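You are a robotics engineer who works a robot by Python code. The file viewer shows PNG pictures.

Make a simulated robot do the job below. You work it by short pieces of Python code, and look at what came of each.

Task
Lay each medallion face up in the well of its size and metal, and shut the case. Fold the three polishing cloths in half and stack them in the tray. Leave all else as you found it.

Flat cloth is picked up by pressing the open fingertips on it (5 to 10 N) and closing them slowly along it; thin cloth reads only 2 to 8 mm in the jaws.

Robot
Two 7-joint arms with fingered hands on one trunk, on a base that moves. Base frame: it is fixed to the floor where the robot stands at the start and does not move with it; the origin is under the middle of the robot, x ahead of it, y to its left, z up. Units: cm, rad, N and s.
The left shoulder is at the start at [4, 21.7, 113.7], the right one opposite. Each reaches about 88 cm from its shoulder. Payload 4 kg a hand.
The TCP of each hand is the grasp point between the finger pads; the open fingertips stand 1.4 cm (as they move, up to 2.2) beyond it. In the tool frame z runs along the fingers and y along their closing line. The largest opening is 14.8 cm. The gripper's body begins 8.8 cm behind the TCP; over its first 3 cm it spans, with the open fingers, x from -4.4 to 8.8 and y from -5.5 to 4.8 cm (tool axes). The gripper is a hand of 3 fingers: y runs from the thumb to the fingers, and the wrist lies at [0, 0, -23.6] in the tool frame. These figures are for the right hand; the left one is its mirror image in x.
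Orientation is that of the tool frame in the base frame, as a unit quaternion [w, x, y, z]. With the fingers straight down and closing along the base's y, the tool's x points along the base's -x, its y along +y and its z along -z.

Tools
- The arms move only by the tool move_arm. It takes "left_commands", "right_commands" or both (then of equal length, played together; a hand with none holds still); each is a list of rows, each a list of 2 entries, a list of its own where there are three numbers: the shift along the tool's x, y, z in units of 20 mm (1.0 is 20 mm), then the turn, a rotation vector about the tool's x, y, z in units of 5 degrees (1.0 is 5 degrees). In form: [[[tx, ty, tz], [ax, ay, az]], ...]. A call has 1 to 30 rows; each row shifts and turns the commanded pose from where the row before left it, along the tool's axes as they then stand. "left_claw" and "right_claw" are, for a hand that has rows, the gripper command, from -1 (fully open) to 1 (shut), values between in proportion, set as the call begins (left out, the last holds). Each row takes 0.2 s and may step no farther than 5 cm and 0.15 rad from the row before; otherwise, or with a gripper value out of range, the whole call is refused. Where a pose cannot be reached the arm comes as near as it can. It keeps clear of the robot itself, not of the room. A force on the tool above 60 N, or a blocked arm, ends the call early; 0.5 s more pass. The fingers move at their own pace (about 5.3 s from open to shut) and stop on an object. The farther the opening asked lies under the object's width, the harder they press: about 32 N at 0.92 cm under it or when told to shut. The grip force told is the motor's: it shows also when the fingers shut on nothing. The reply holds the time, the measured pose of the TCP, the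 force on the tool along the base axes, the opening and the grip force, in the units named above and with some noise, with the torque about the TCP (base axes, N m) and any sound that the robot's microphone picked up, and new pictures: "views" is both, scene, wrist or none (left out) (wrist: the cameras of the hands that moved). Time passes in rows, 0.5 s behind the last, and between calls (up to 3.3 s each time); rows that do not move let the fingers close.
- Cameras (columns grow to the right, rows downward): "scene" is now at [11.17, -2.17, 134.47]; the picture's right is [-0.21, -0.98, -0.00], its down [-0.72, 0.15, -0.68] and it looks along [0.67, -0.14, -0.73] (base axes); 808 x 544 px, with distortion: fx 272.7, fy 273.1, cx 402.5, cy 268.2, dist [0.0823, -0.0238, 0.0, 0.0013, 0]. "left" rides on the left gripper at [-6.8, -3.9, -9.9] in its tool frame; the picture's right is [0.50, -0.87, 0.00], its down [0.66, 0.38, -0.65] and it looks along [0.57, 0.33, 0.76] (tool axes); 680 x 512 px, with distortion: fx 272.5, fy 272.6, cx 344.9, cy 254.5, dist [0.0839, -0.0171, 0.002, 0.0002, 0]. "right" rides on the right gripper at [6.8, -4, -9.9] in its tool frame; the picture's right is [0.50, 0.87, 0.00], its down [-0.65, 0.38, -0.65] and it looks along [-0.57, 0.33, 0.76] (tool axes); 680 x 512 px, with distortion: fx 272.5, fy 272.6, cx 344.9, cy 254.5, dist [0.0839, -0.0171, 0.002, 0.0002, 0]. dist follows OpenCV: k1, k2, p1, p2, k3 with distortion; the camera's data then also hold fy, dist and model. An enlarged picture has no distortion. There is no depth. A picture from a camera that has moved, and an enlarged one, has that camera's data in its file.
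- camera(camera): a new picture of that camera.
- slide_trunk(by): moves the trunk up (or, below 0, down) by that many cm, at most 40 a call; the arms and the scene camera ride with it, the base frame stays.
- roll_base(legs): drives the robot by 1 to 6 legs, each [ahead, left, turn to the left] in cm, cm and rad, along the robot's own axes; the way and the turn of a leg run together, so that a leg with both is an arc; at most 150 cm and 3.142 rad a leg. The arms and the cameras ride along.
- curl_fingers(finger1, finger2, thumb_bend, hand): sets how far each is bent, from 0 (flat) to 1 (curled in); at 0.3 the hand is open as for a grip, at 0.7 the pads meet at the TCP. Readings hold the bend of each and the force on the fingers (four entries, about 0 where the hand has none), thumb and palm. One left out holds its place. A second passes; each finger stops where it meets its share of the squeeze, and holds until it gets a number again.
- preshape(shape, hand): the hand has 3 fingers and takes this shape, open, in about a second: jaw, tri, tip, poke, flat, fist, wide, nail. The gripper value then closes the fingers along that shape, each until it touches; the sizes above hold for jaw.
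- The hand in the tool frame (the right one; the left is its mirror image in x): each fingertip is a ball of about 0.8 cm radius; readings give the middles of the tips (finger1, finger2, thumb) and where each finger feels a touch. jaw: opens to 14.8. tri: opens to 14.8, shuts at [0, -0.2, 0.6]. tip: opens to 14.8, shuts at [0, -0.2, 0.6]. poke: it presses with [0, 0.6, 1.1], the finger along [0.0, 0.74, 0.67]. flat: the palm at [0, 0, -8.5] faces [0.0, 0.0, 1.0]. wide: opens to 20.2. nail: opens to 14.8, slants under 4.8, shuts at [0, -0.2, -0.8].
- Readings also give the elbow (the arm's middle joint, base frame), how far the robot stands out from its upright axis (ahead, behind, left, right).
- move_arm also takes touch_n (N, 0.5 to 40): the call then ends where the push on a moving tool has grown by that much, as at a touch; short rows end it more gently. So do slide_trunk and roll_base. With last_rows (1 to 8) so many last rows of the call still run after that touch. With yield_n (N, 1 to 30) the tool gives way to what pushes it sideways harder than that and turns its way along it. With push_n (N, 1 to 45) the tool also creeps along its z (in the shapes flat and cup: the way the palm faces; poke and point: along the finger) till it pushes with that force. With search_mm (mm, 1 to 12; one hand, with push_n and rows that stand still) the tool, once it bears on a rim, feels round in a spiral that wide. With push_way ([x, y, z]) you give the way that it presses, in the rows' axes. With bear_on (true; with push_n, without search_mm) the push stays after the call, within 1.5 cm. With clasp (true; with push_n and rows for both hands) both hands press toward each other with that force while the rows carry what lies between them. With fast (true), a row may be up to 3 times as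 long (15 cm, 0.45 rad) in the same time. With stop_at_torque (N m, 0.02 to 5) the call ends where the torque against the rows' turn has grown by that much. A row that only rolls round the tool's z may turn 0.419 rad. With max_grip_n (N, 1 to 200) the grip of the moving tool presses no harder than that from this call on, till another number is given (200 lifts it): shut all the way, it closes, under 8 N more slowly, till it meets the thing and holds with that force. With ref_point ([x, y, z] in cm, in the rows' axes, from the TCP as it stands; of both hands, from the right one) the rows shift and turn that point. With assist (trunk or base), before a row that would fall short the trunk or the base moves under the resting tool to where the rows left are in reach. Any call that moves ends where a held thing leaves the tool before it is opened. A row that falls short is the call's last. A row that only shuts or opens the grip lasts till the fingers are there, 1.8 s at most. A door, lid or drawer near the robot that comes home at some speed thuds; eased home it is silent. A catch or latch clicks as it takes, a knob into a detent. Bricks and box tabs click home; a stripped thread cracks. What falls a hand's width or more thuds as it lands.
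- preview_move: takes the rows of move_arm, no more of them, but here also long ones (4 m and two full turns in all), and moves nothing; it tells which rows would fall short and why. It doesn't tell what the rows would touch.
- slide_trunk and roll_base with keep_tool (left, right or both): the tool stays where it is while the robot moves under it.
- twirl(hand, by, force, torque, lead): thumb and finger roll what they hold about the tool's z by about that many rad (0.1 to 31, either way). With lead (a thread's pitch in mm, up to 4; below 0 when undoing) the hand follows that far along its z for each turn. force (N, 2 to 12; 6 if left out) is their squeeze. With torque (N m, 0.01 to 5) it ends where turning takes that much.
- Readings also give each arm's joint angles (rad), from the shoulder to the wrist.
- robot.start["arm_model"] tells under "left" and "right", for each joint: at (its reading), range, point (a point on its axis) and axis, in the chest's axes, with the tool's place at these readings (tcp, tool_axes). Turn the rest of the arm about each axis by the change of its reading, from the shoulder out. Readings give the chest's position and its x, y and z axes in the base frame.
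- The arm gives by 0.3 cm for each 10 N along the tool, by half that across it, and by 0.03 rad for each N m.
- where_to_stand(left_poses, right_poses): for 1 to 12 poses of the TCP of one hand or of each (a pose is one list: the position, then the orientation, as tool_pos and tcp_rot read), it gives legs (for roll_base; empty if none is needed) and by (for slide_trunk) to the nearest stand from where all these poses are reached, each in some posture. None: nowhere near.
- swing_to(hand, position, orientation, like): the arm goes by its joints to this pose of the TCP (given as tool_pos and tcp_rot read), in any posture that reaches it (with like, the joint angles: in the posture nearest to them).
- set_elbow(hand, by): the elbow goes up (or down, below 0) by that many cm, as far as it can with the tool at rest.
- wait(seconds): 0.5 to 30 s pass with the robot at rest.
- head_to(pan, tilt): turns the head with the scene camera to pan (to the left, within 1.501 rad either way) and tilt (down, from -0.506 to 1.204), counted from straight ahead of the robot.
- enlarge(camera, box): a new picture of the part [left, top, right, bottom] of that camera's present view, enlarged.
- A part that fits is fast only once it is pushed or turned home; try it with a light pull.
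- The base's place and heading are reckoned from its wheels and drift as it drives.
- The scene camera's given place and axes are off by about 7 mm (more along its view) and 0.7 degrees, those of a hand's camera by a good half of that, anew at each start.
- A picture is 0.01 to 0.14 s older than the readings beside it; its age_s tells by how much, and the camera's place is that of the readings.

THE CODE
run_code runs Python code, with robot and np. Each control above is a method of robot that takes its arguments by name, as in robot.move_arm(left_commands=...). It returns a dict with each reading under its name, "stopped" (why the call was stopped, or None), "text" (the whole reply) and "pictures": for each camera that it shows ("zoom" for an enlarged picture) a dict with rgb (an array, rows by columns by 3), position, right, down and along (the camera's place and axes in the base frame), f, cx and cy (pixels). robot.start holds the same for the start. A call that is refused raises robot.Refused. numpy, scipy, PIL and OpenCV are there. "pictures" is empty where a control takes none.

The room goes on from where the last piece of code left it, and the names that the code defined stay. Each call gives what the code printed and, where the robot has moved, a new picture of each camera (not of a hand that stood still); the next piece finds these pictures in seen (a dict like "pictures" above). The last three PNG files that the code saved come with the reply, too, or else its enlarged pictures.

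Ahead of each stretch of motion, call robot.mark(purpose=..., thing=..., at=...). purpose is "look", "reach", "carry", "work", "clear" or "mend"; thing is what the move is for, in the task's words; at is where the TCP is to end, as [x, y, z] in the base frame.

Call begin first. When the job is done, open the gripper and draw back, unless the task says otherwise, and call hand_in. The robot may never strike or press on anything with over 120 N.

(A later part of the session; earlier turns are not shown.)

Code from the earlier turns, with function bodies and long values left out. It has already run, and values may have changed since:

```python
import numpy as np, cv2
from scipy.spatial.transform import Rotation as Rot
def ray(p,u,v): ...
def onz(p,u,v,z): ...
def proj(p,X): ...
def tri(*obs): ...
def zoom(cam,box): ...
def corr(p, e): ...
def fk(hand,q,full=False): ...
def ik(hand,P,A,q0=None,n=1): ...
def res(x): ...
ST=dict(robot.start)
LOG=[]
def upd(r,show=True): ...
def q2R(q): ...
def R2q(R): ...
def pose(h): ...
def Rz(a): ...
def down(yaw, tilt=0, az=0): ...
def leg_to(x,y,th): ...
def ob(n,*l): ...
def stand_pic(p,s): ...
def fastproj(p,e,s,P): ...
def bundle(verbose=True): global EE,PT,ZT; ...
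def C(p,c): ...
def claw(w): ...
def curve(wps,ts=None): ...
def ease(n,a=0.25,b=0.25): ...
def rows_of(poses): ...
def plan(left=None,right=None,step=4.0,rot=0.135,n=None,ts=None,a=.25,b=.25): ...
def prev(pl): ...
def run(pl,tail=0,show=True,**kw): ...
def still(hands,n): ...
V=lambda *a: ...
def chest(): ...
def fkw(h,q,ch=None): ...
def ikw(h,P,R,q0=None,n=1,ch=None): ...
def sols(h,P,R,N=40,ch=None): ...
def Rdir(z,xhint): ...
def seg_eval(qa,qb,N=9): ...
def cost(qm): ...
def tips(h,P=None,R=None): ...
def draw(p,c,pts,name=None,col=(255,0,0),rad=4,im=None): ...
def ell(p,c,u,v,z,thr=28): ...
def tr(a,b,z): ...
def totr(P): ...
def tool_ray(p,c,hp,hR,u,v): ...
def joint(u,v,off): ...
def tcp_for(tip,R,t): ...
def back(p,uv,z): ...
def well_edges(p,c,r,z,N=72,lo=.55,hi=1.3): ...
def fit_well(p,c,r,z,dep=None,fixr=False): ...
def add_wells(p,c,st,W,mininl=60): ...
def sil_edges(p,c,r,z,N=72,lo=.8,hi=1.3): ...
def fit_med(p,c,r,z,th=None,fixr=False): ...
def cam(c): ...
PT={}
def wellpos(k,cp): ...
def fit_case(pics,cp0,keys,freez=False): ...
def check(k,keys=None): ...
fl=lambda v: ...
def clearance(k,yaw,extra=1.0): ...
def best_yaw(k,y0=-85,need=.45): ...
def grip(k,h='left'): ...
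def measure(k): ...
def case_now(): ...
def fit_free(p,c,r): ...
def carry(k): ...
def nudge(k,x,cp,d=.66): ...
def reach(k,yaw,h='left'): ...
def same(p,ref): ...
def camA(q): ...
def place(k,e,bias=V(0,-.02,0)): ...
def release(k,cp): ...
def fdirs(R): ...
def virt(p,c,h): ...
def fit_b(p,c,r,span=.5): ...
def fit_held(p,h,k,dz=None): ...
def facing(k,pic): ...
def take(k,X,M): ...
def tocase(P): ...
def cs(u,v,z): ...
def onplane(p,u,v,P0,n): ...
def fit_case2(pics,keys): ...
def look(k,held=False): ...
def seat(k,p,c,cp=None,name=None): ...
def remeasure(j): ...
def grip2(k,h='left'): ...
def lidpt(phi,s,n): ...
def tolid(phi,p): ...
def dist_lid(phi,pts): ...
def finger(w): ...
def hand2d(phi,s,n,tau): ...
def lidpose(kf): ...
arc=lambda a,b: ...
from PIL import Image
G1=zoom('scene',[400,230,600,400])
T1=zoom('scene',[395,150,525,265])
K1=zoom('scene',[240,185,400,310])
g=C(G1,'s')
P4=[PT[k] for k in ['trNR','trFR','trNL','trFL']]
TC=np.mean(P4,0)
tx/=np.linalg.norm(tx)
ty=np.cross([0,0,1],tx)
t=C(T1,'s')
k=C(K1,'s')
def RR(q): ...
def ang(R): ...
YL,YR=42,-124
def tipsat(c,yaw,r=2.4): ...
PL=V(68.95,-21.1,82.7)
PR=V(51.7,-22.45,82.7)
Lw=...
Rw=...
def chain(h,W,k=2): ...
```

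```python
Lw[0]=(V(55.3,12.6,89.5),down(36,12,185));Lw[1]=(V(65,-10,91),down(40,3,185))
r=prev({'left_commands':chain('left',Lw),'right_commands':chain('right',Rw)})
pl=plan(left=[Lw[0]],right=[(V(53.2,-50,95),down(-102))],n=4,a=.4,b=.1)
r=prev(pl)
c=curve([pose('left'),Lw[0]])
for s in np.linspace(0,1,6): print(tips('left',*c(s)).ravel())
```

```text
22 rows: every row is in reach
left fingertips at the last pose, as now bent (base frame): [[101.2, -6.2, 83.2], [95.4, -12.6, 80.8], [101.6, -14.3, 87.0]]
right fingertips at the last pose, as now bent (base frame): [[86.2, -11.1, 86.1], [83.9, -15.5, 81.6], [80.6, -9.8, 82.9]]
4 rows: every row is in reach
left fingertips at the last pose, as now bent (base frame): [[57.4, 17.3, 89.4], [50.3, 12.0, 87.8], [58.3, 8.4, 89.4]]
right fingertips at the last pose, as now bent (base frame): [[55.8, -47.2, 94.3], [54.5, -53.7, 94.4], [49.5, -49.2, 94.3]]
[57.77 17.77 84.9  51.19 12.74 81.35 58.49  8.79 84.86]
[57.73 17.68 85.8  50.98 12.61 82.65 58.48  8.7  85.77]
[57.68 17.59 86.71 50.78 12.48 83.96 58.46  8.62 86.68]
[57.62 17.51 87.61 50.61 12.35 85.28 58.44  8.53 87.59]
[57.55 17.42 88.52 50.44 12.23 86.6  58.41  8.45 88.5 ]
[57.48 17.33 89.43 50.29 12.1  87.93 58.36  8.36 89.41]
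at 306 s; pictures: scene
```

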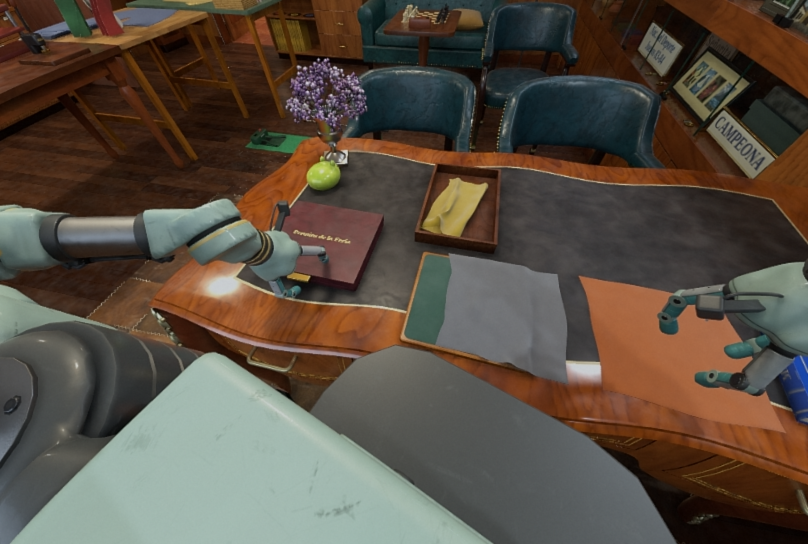

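```python
robot.mark(purpose='clear',thing='case lid',at=[55.3,12.6,89.5])
r=run(plan(left=[Lw[0]],n=4,a=.4,b=.1))
robot.mark(purpose='reach',thing='grey polishing cloth',at=fl(PL+V(0,0,2.2)))
pl=plan(left=[(V(65,-10,90.5),down(40,3,185)),(PL+V(0,0,2.2),down(YL))],right=[(V(52.2,-30,90),down(-120)),(PR+V(0,0,2.2),down(YR))],step=4.2)
r=prev(pl)
if 'every row' in r['text']:
    r=run(pl,left_claw=claw(3.3),right_claw=claw(3.3),max_grip_n=15)
    print(tips('left'),tips('right'))
    a=cam('left');b=cam('right')
    for p,c,h,n in((a,'l','left','l.png'),(b,'r','right','r.png')):
        t=tips(h);t[:,2]=81.3;draw(p,c,t,n)
```

```text
t=307.9 stop=None
 left p=[55.2  12.46 89.5 ] F=[-0.4  1.  -0.7] w=8.70 g=0.1 ff=[0.0, 0.0, 0.0, 0.1, 0.1, 0.0]
 right p=[ 53.51 -52.96  95.03] F=[0.2 0.  0.1] w=6.21 g=0.1 ff=[0.0, 0.0, 0.0, 0.1, 0.0, 0.0] 
12 rows: every row is in reach
left fingertips at the last pose, as now bent (base frame): [[70.7, -16.0, 84.3], [64.0, -22.1, 84.4], [72.6, -24.8, 84.4]]
right fingertips at the last pose, as now bent (base frame): [[55.2, -20.8, 84.2], [51.6, -26.4, 84.2], [48.7, -20.3, 84.2]]
t=310.9 stop=None
 left p=[ 69.08 -21.06  84.99] F=[-0.8  1.4  0. ] w=3.30 g=0.0 ff=[0.0, 0.1, 0.0, 0.0, 0.1, 0.0]
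 right p=[ 51.8  -22.45  84.84] F=[ 0.3 -0.2  0.4] w=3.46 g=0.0 ff=[0.0, 0.0, 0.0, 0.0, 0.1, 0.0] 
[[ 69.92 -18.7   84.37]
 [ 66.66 -21.6   84.43]
 [ 70.69 -22.84  84.35]] [[ 54.   -21.34  84.24]
 [ 51.59 -24.75  84.17]
 [ 49.71 -21.08  84.17]]
at 311 s; pictures: scene, right, left, l.png, r.png
```

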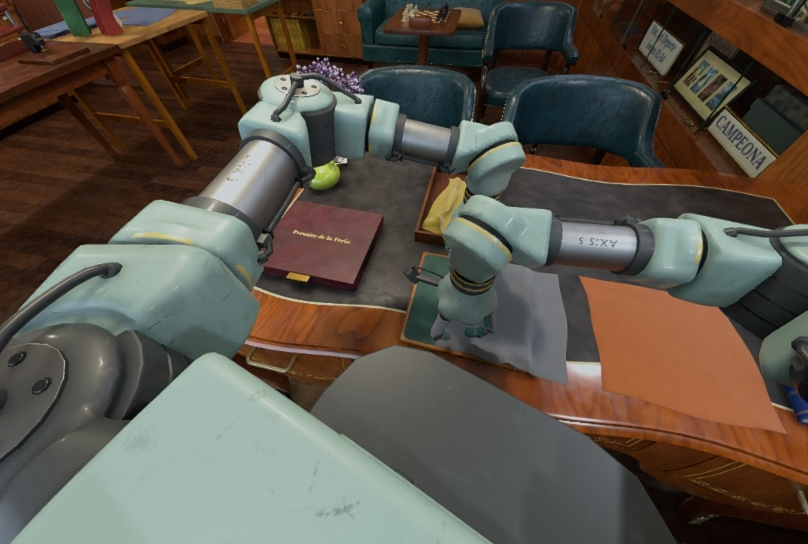

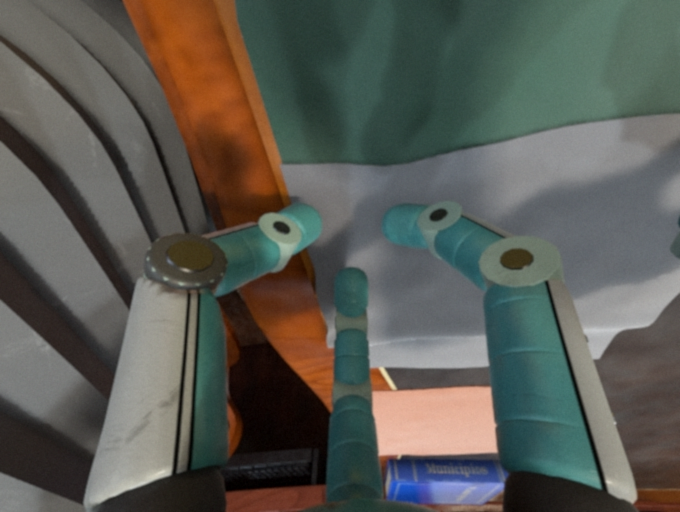

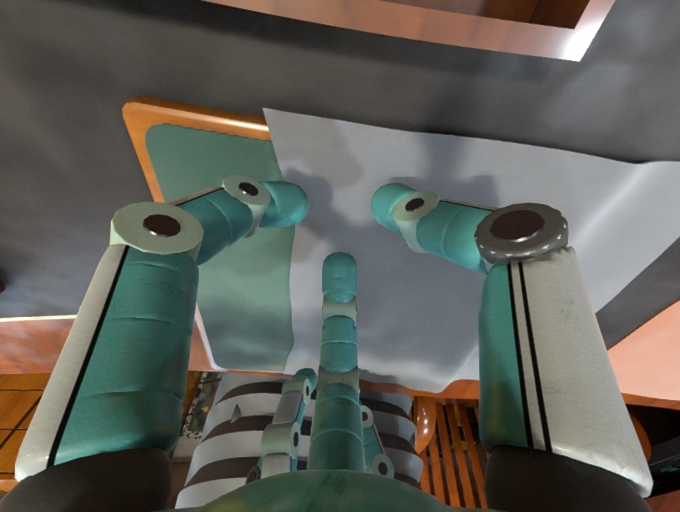

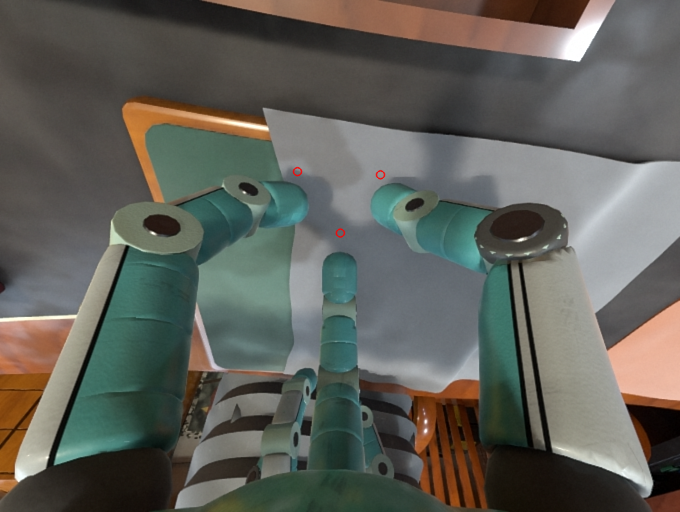

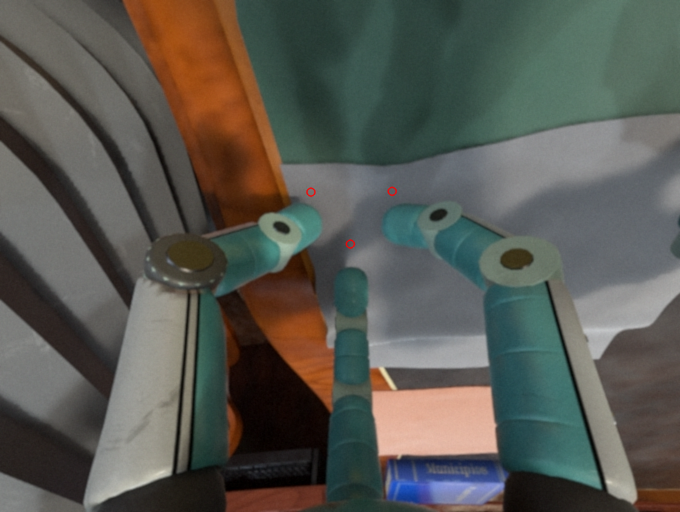

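```python
PL=V(69.3,-21.0,82.7);PR=V(51.85,-22.4,82.7)
robot.mark(purpose='reach',thing='grey polishing cloth',at=fl(PL))
pl=plan(left=[(PL+V(0,0,1.5),down(YL))],right=[(PR+V(0,0,1.4),down(YR))],n=2)
r=run(pl,tail=5,push_n=6)
print(r['text'][-600:])
print(ST.get('left_touch'),ST.get('right_touch'))
```

```text
t=312.8 stop=None
 left p=[ 69.3  -20.97  82.76] F=[-0.7  2.1  6.8] w=3.36 g=0.1 ff=[0.0, 0.0, 0.1, 0.0, 0.0, 0.0]
 right p=[ 51.77 -22.38  82.8 ] F=[0.4 0.1 0.5] w=3.46 g=0.0 ff=[0.1, 0.0, 0.0, 0.0, 0.0, 0.1] 
ight_fingertips: [[2.15, 1.2, 0.6], [-2.02, 1.11, 0.67], [-0.03, -2.5, 0.67]]
right_joint angles: [1.435, 0.024, -1.662, 1.899, -2.323, 1.852, -1.429]
right_elbow: [52.1, -50.3, 107.9]
left joints allow a turn about the tool's z of: [2.967, -3.491]
right joints allow a turn about the tool's z of: [4.887, -1.745]
trunk travel left (down, up): [-30.2, 20.4]
robot x, y, heading: [16.35, -23.79, -0.179]
stands out: [62.0, 28.0, 43.0, 28.0]
chest position: [16.43, -23.86, 113.45]
chest axes: [[0.9842, -0.1771, -0.0039], [0.1771, 0.9842, -0.0009], [0.004, 0.0002, 1.0]]
head pan, tilt: [0.499, 0.902]
[None, [3.83, 2.22, 0.49], None] [[2.11, 1.38, 0.5], [-2.05, 1.33, 0.52], [0.12, -2.52, 0.59]]
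at 313 s; pictures: scene, right, left
```

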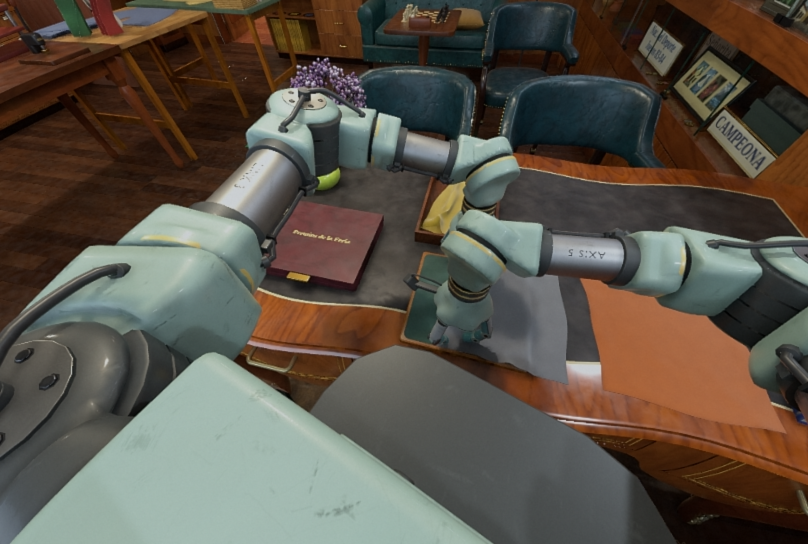

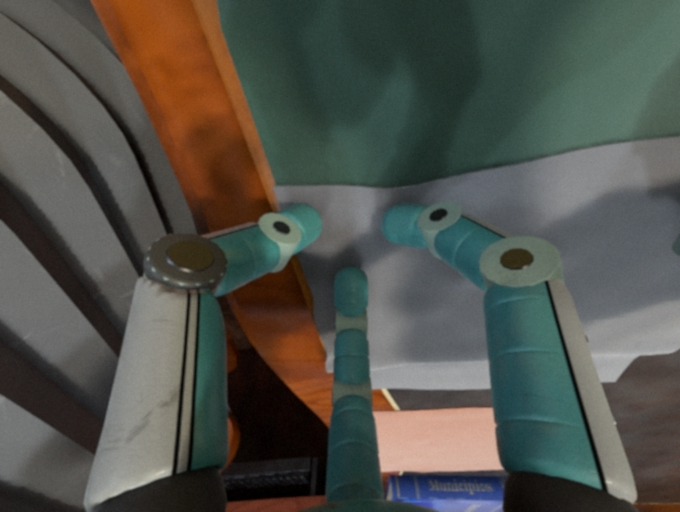

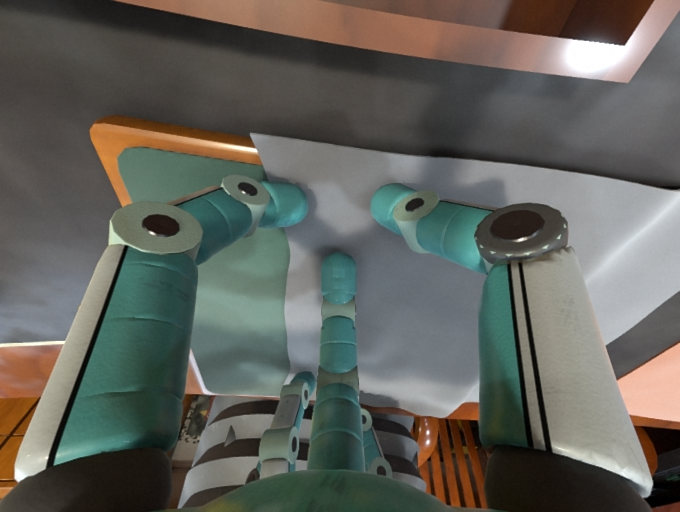

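```python
robot.mark(purpose='work',thing='grey polishing cloth',at=fl(PL))
r=run(still(['left','right'],3),push_n=6.5)
if ST['right_contact_force'][2]>3.5 and ST['left_contact_force'][2]>3.5:
    r=run(still(['left','right'],9),push_n=6.5,left_claw=1,right_claw=1,max_grip_n=15)
    print(ST['left_bend'],ST['right_bend'],ST['left_fingertips'],ST['right_fingertips'])
```

```text
t=314.1 stop=None
 left p=[ 69.35 -21.    82.79] F=[0.1 2.4 7.8] w=3.14 g=0.0 ff=[0.0, 0.0, 0.0, 0.0, 0.0, 0.0]
 right p=[ 51.78 -22.35  82.67] F=[-0.3 -1.1  8.3] w=3.26 g=0.0 ff=[0.1, 0.0, 0.0, 0.0, 0.0, 0.0] 
t=317.7 stop=None
 left p=[ 69.35 -21.02  82.83] F=[0.  2.  5.9] w=0.03 g=14.9 ff=[0.0, 0.0, 0.1, 0.0, 0.0, 0.0]
 right p=[ 51.84 -22.37  82.68] F=[ 0.8 -1.   6. ] w=0.58 g=14.7 ff=[0.0, 0.1, 0.0, 0.0, 0.0, 0.0] 
[0.69, 0.7, 0.7] [0.68, 0.69, 0.7] [[-0.8, 0.7, 0.64], [0.95, 0.49, 0.42], [0.07, -0.45, 0.62]] [[1.16, 0.75, 0.33], [-0.73, 0.99, 0.62], [-0.03, -0.68, 0.46]]
at 318 s; pictures: scene, right, left
```

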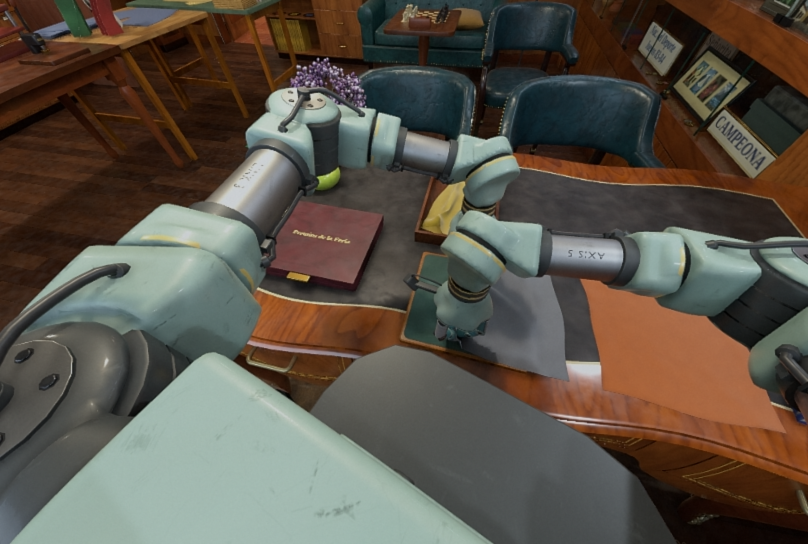

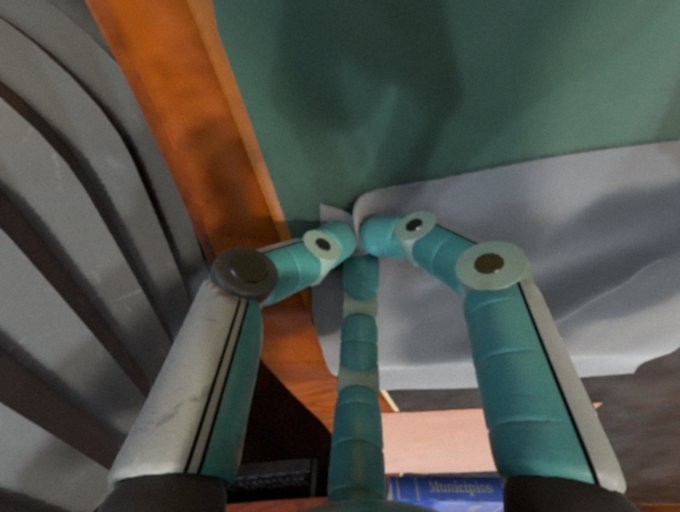

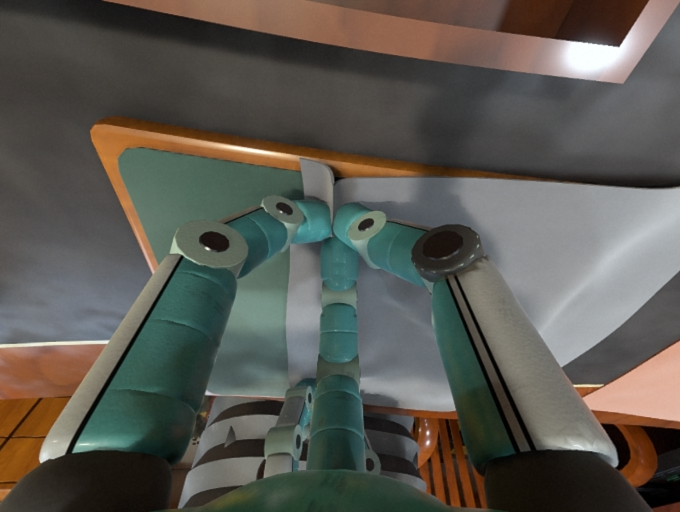

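```python
robot.mark(purpose='carry',thing='grey polishing cloth',at=[70.5,-22.5,94])
pl=plan(left=[(V(69.2,-21.2,85.5),down(YL)),(V(70.5,-22.5,94),down(YL,10,150))],right=[(V(52.1,-22.6,85.5),down(YR)),(V(53.6,-24,94),down(YR,10,220))],step=2.2,ts=[0,.25,1],a=.4)
r=prev(pl)
if 'every row' in r['text']: r=run(pl)
```

```text
7 rows: every row is in reach
left fingertips at the last pose, as now bent (base frame): [[70.7, -21.4, 93.0], [69.5, -22.7, 93.1], [70.9, -22.9, 93.2]]
right fingertips at the last pose, as now bent (base frame): [[55.0, -23.4, 93.5], [54.2, -25.1, 93.0], [53.2, -23.6, 93.2]]
t=319.6 stop=None
 left p=[ 70.51 -22.51  93.72] F=[0.  0.9 0.2] w=0.03 g=15.2 ff=[0.0, 0.0, 0.0, 0.0, 0.0, 0.0]
 right p=[ 53.68 -24.03  93.67] F=[ 0.4  0.2 -0.4] w=0.48 g=15.5 ff=[0.0, 0.0, 0.0, 0.0, 0.0, 0.0]
at 320 s; pictures: scene, right, left
```

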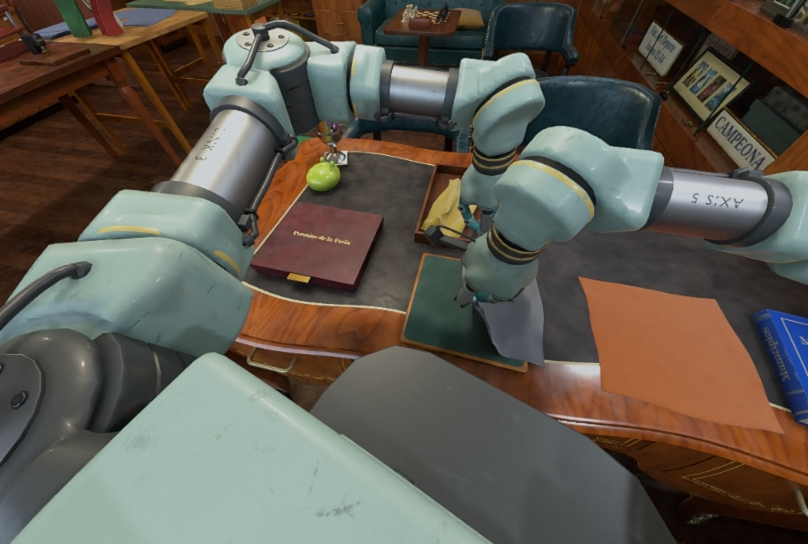

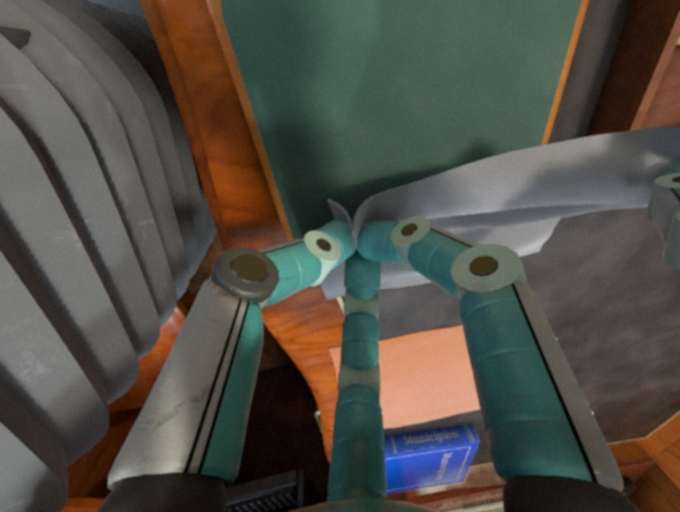

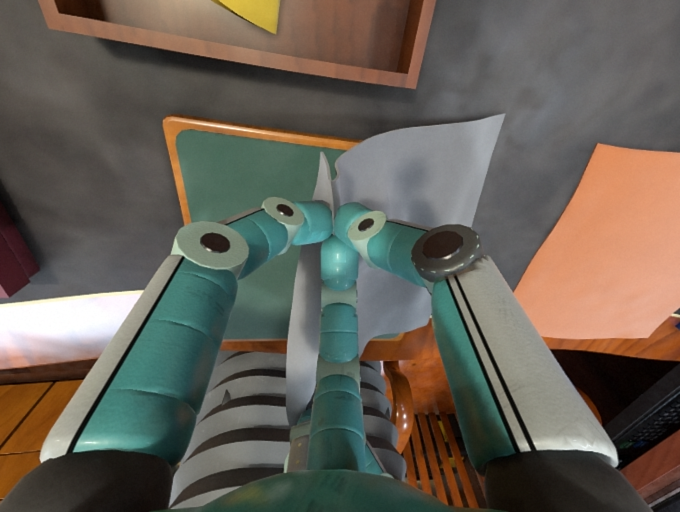

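```python
AL,AR=8.15,-8.7
robot.mark(purpose='carry',thing='grey polishing cloth',at=fl(tr(AL,6.3,105)))
pl=plan(left=[(V(75,-21.5,104),down(YL,22,150)),(V(84,-16,107.5),down(YL,34,151)),(tr(AL,6.3,105.5),down(YL,46,152))],
        right=[(V(58.2,-23,104),down(YR,22,220)),(V(67.2,-17.5,107.5),down(YR,33,221)),(tr(AR,6.3,105.5),down(YR,44,222))],step=2.6,ts=[0,11,22,40],a=.2,b=.45)
r=prev(pl)
if 'every row' in r['text']:
    r=run(pl,tail=2)
    Z=zoom('scene',[380,90,560,270]);Image.fromarray(Z['rgb']).save('z.png')
```

```text
23 rows: every row is in reach
left fingertips at the last pose, as now bent (base frame): [[99.5, -8.1, 104.8], [98.4, -9.3, 104.8], [99.6, -9.4, 105.5]]
right fingertips at the last pose, as now bent (base frame): [[83.2, -10.0, 106.2], [83.0, -11.0, 105.1], [82.0, -9.8, 105.2]]
t=325.7 stop=None
 left p=[ 99.01  -8.87 105.58] F=[-0.5  1.  -0.1] w=0.00 g=15.1 ff=[0.1, 0.0, 0.1, 0.1, 0.1, 0.0]
 right p=[ 82.23 -10.4  105.63] F=[ 1.  -0.5 -1.4] w=0.45 g=14.7 ff=[0.0, 0.1, 0.0, 0.0, 0.0, 0.1]
at 326 s; pictures: scene, right, left, z.png
```

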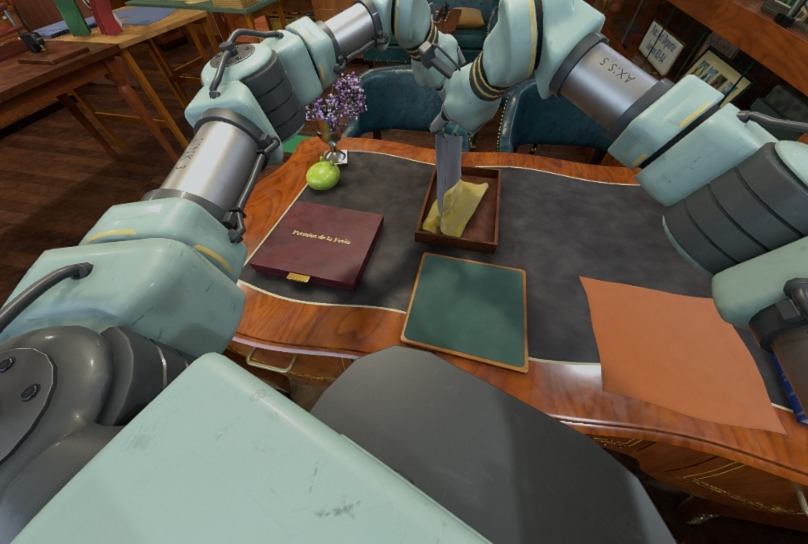

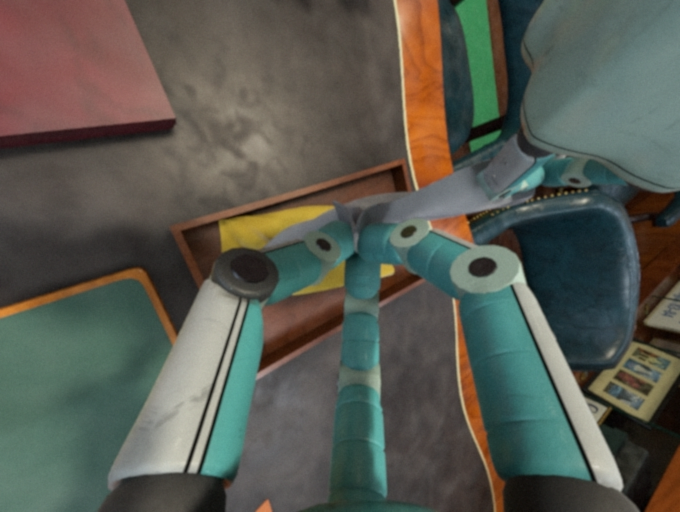

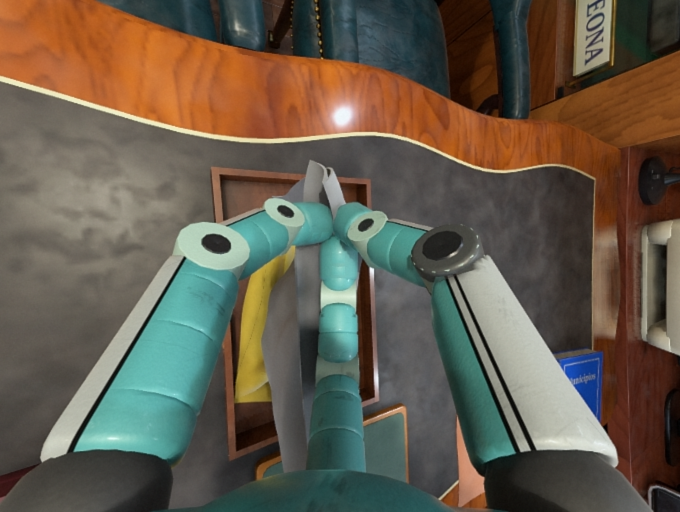

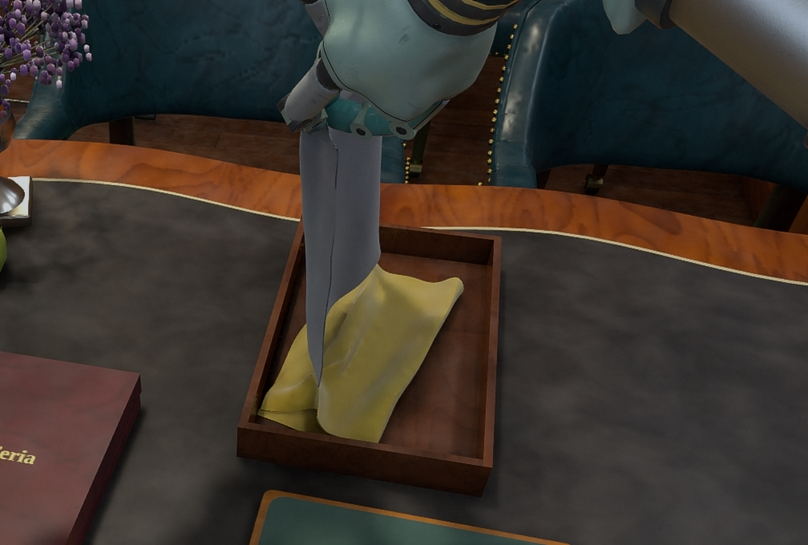

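```python
Z=zoom('scene',[410,150,510,250]);Image.fromarray(Z['rgb']).save('z.png')
ZR=zoom('right',[200,140,440,320]);Image.fromarray(ZR['rgb']).save('zr.png')
ZL=zoom('left',[180,140,460,490]);Image.fromarray(ZL['rgb']).save('zl.png')
```

```text
at 330 s; pictures: z.png, zr.png, zl.png
```

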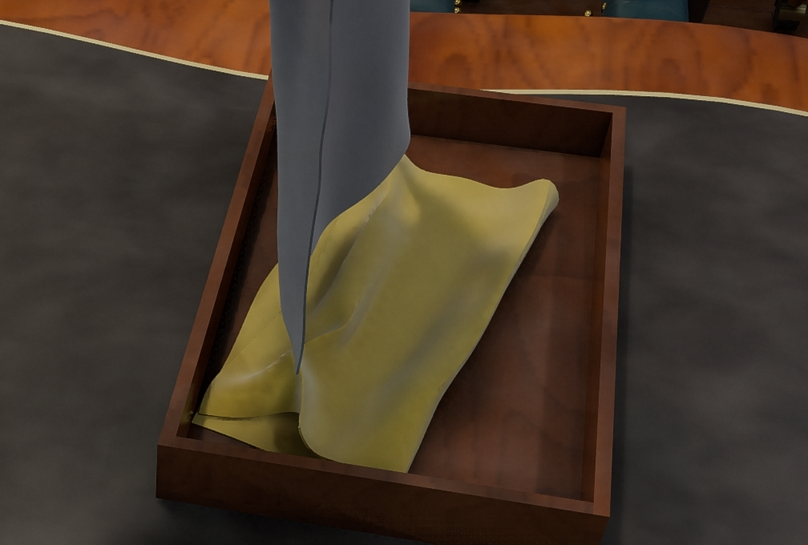

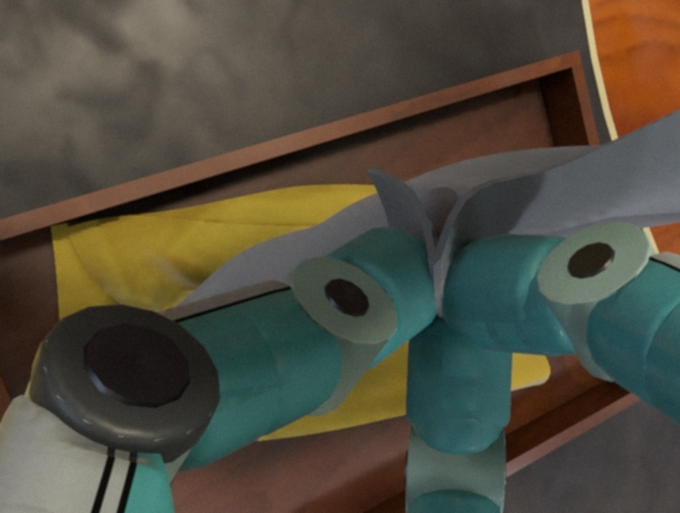

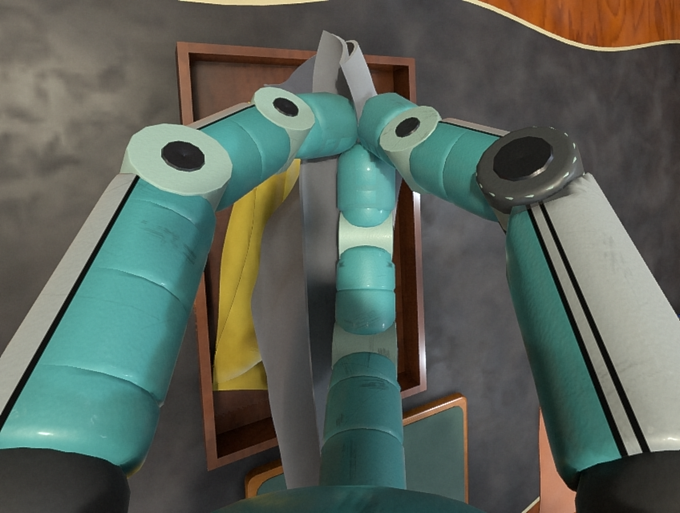

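```python
z=C(Z,'s')
for n,(u,v) in dict(near=(298,373),far=(410,140),mid=(335,217)).items():
    print(n,[totr(onz(z,u,v,h)) for h in(82,83,84,85,86)])
zr=C(ZR,'r')
print([totr(onz(zr,175,306,h)) for h in(83,84,85,86)])
print(totr(pose('left')[0]),totr(pose('right')[0]))
```

```text
near [array([-8.26,  4.55, 82.  ]), array([-9.4 ,  4.46, 83.  ]), array([-10.53,   4.38,  84.  ]), array([-11.67,   4.3 ,  85.  ]), array([-12.8 ,   4.22,  86.  ])]
far [array([12.45,  1.4 , 82.  ]), array([10.9 ,  1.38, 83.  ]), array([ 9.35,  1.37, 84.  ]), array([ 7.8 ,  1.35, 85.  ]), array([ 6.25,  1.33, 86.  ])]
mid [array([ 4.46,  4.53, 82.  ]), array([ 3.07,  4.45, 83.  ]), array([ 1.68,  4.37, 84.  ]), array([ 0.29,  4.29, 85.  ]), array([-1.1 ,  4.21, 86.  ])]
[array([-8.36,  4.59, 83.  ]), array([-8.55,  4.74, 84.  ]), array([-8.73,  4.88, 85.  ]), array([-8.91,  5.03, 86.  ])]
[  8.11   6.29 105.58] [ -8.74   6.26 105.63]
at 330 s; pictures: none, as the robot has not moved
```

```python
path=[(9.2,103.6),(7.2,102.0),(3.2,98.8),(-1.8,94.0),(-4.8,90.6)]
robot.mark(purpose='work',thing='grey polishing cloth',at=fl(tr(AL,-4.6,90.6)))
pl=plan(left=[(tr(AL,b+(0.5 if i<2 else 0.2),z),down(YL,t,152)) for i,((b,z),t) in enumerate(zip(path,(46,46,47,48,49)))],
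        right=[(tr(AR,b,z),down(YR,44,222)) for b,z in path],step=1.3,ts=[0,5,9,14,21,25.5],a=.1,b=.2)
r=prev(pl)
if 'every row' in r['text']:
    r=run(pl)
    Z=zoom('scene',[405,140,525,260]);Image.fromarray(Z['rgb']).save('z.png')
```

```text
26 rows: every row is in reach
left fingertips at the last pose, as now bent (base frame): [[100.7, -19.0, 89.8], [99.5, -20.2, 89.8], [100.7, -20.2, 90.6]]
right fingertips at the last pose, as now bent (base frame): [[84.3, -21.1, 91.1], [84.1, -22.0, 90.1], [83.1, -20.7, 90.2]]
t=335.2 stop=None
 left p=[100.1  -19.72  90.66] F=[0.  1.6 0.6] w=0.00 g=14.7 ff=[0.0, 0.0, 0.0, 0.0, 0.0, 0.1]
 right p=[ 83.27 -21.34  90.63] F=[ 1.6 -0.8 -1.2] w=0.45 g=15.2 ff=[0.0, 0.0, 0.0, 0.0, 0.0, 0.1]
at 335 s; pictures: scene, right, left, z.png
```

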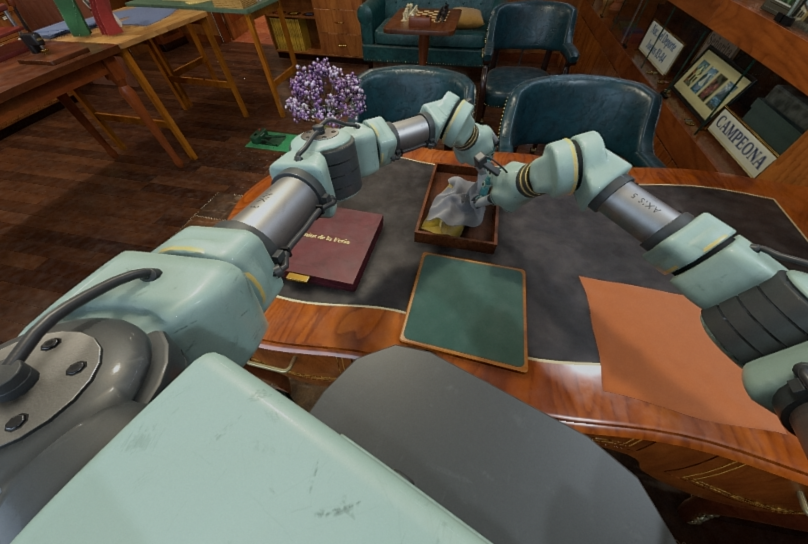

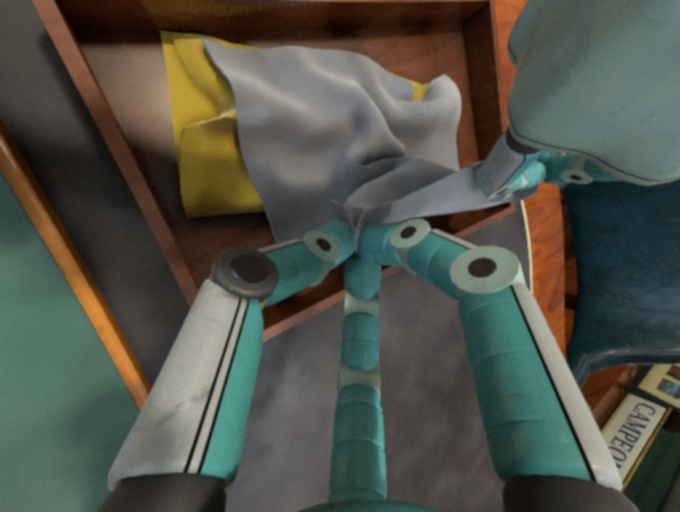

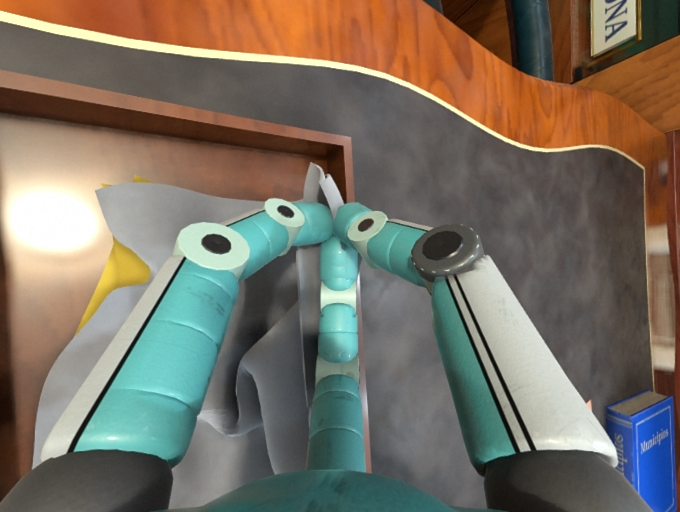

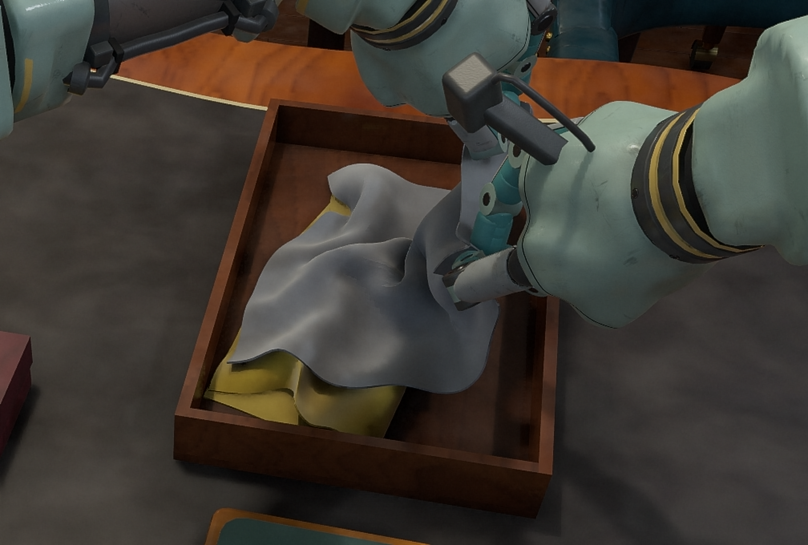

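```python
z=C(Z,'s');R_=C(seen['right'],'r');L_=C(seen['left'],'l')
def T3(*a):
    o=tri(*a);return o
print(T3((z,228,362),(R_,204,40)))
print(T3((z,328,178),(L_,95,191)))
print(T3((z,448,121),(L_,310,162)))
gN=tri((z,228,362),(R_,204,40));gF=tri((z,328,178),(L_,95,191))
gN=gN[0] if isinstance(gN,tuple) else gN;gF=gF[0] if isinstance(gF,tuple) else gF
print(totr(gN),totr(gF),np.linalg.norm(gN-gF))
for u,v in((260,275),(243,315),(300,235),(350,385),(450,392),(490,340)): print((u,v),totr(onz(z,u,v,81.6)))
ZR=zoom('right',[300,120,600,300]);Image.fromarray(ZR['rgb']).save('zr.png')
ZL=zoom('left',[250,130,410,290]);Image.fromarray(ZL['rgb']).save('zl.png')
Z2=zoom('scene',[455,145,515,225]);Image.fromarray(Z2['rgb']).save('z.png')
```

```text
(array([81.19, -8.68, 81.95]), [0.01, 0.01])
(array([102.63,  -9.79,  80.65]), [0.0, 0.0])
(array([103.81, -18.27,  86.66]), [1.65, 1.65])
[-9.63  8.07 81.95] [11.64  5.05 80.65] 21.513719048006497
(260, 275) [-0.92  7.67 81.6 ]
(243, 315) [-4.9   8.03 81.6 ]
(300, 235) [ 3.64  5.86 81.6 ]
(350, 385) [-9.59  0.95 81.6 ]
(450, 392) [-8.9  -4.66 81.6 ]
(490, 340) [-3.91 -6.6  81.6 ]
at 339 s; pictures: zr.png, zl.png, z.png
```

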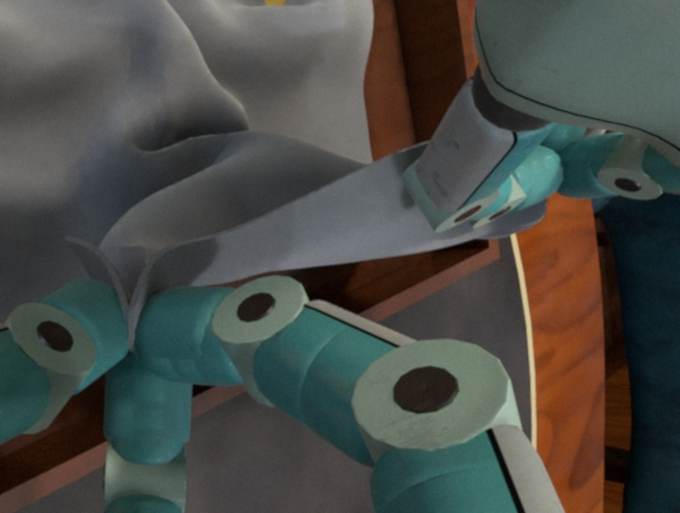

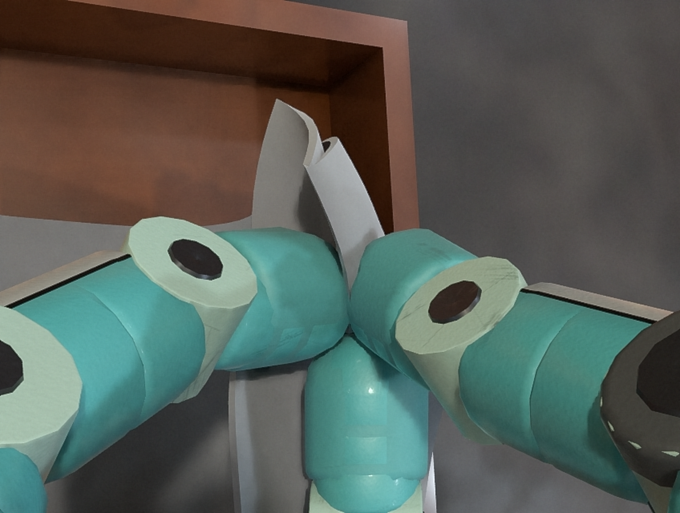

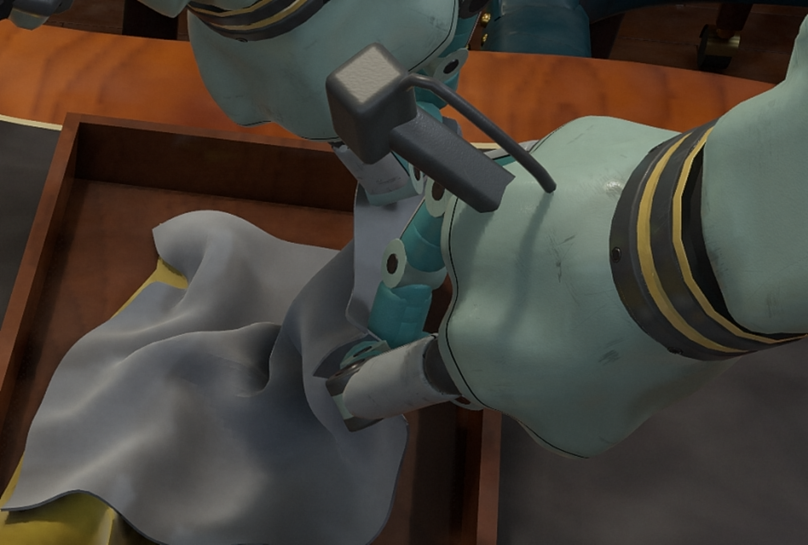

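```python
robot.mark(purpose='work',thing='grey polishing cloth',at=fl(tr(8.5,3.2,84.3)))
pl=plan(left=[(tr(8.3,-1.8,89.6),down(YL,48,154)),(tr(8.4,1.4,87.8),down(YL,46,157)),(tr(8.5,3.9,85.9),down(YL,44,160)),(tr(8.5,3.2,84.3),down(YL,43,160))],
        right=[(tr(-8.5,-0.6,89.6),down(YR,44,224)),(tr(-8.3,3.4,87.8),down(YR,45,227)),(tr(-8.15,6.3,85.9),down(YR,46,230)),(tr(-8.15,6.0,84.5),down(YR,46,230))],step=1.2,ts=[0,4,8,12,14.5],a=.2,b=.2)
r=prev(pl)
if 'every row' in r['text']:
    r=run(pl)
    Z=zoom('scene',[405,140,525,260]);Image.fromarray(Z['rgb']).save('z.png')
```

```text
17 rows: every row is in reach
left fingertips at the last pose, as now bent (base frame): [[100.2, -11.0, 83.5], [99.0, -12.2, 83.4], [100.3, -12.4, 84.2]]
right fingertips at the last pose, as now bent (base frame): [[83.8, -10.4, 84.8], [83.6, -11.1, 83.9], [82.6, -10.0, 84.1]]
t=342.8 stop=None
 left p=[ 99.69 -11.9   84.31] F=[-1.   1.7  0.9] w=0.00 g=15.5 ff=[0.1, 0.0, 0.0, 0.0, 0.0, 0.1]
 right p=[ 82.86 -10.62  84.52] F=[ 1.5 -1.1 -1.3] w=0.45 g=15.3 ff=[0.0, 0.1, 0.0, 0.1, 0.1, 0.0]
at 343 s; pictures: scene, right, left, z.png
```

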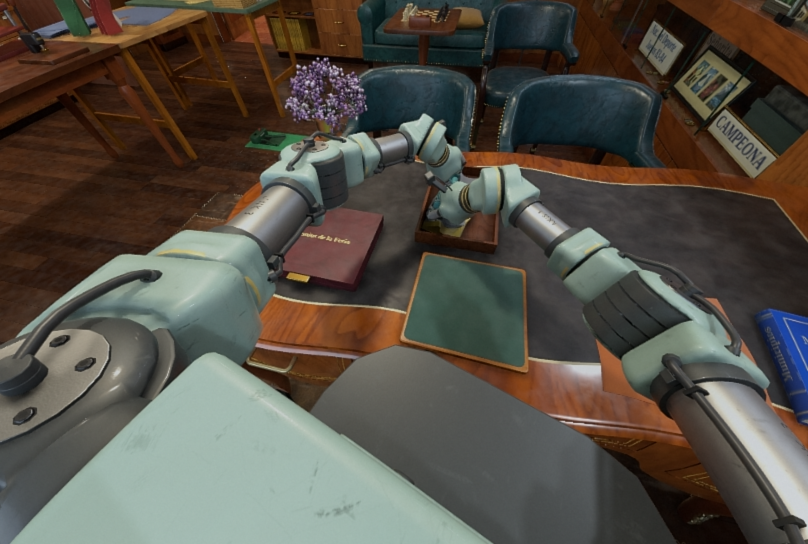

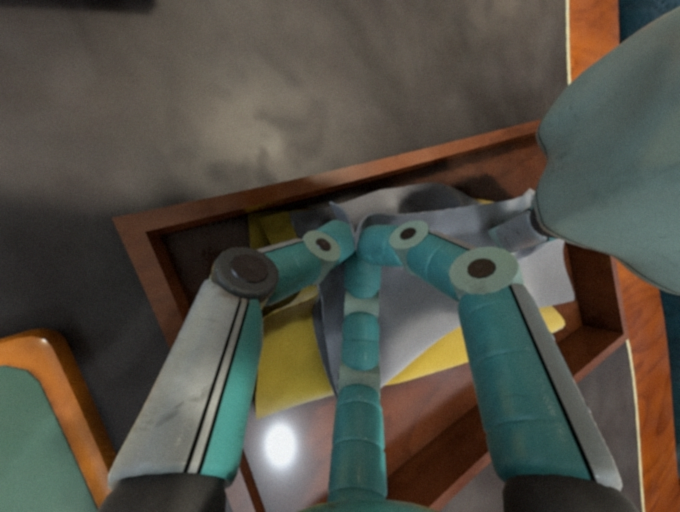

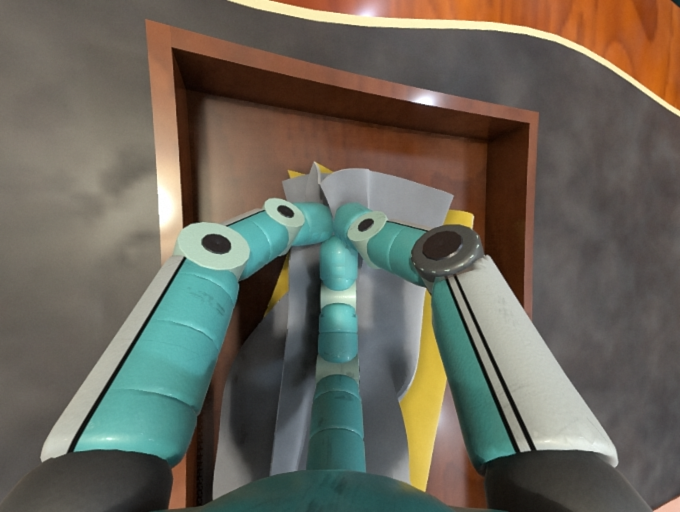

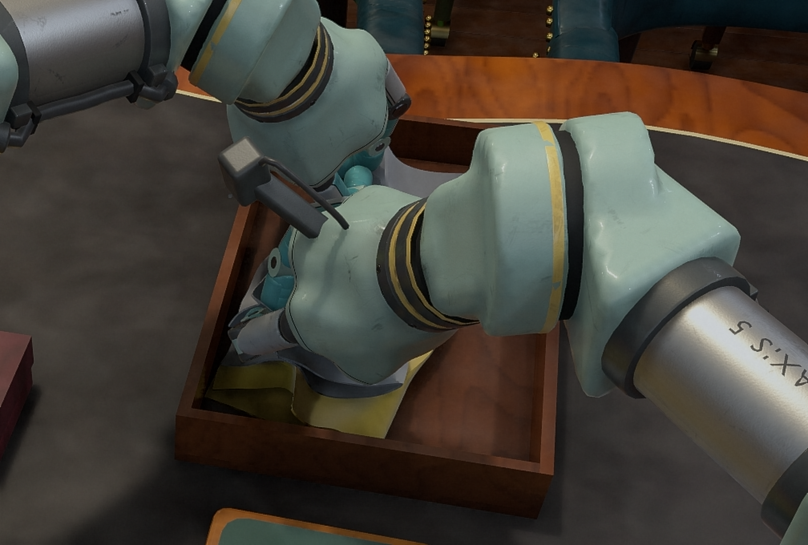

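```python
ZR=zoom('right',[230,150,590,420]);Image.fromarray(ZR['rgb']).save('zr.png')
ZL=zoom('left',[200,140,500,380]);Image.fromarray(ZL['rgb']).save('zl.png')
Z=zoom('scene',[415,185,485,245]);Image.fromarray(Z['rgb']).save('z.png')
L_=C(cam('left'),'l');R_=C(cam('right'),'r')
for u,v,h in((283,181,80.8),(315,162,83),(453,195,81.2),(420,330,81.2),(400,402,81.2),(408,470,81.2),(232,370,81.6),(272,440,83),(216,480,81.6)): print('L',(u,v),totr(onz(L_,u,v,h)))
for u,v,h in((292,212,81.9),(333,203,83.3),(390,381,81.2),(335,395,81.2),(574,301,81.2),(460,328,81.2),(430,183,81.6),(430,211,83)): print('R',(u,v),totr(onz(R_,u,v,h)))
```

```text
L (283, 181) [11.48  5.   80.8 ]
L (315, 162) [12.    3.85 83.  ]
L (453, 195) [11.3  -5.94 81.2 ]
L (420, 330) [ 2.64 -3.44 81.2 ]
L (400, 402) [-1.61 -1.93 81.2 ]
L (408, 470) [-5.82 -2.45 81.2 ]
L (232, 370) [ 2.23  7.58 81.6 ]
L (272, 440) [-0.58  5.91 83.  ]
L (216, 480) [-2.62  8.22 81.6 ]
R (292, 212) [-9.59  8.57 81.9 ]
R (333, 203) [-7.86  8.4  83.3 ]
R (390, 381) [-6.63 -3.25 81.2 ]
R (335, 395) [-10.25  -2.09  81.2 ]
R (574, 301) [13.35 -5.97 81.2 ]
R (460, 328) [-0.04 -2.62 81.2 ]
R (430, 183) [ 0.07  7.98 81.6 ]
R (430, 211) [-1.75  6.39 83.  ]
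at 343 s; pictures: zr.png, zl.png, z.png
```

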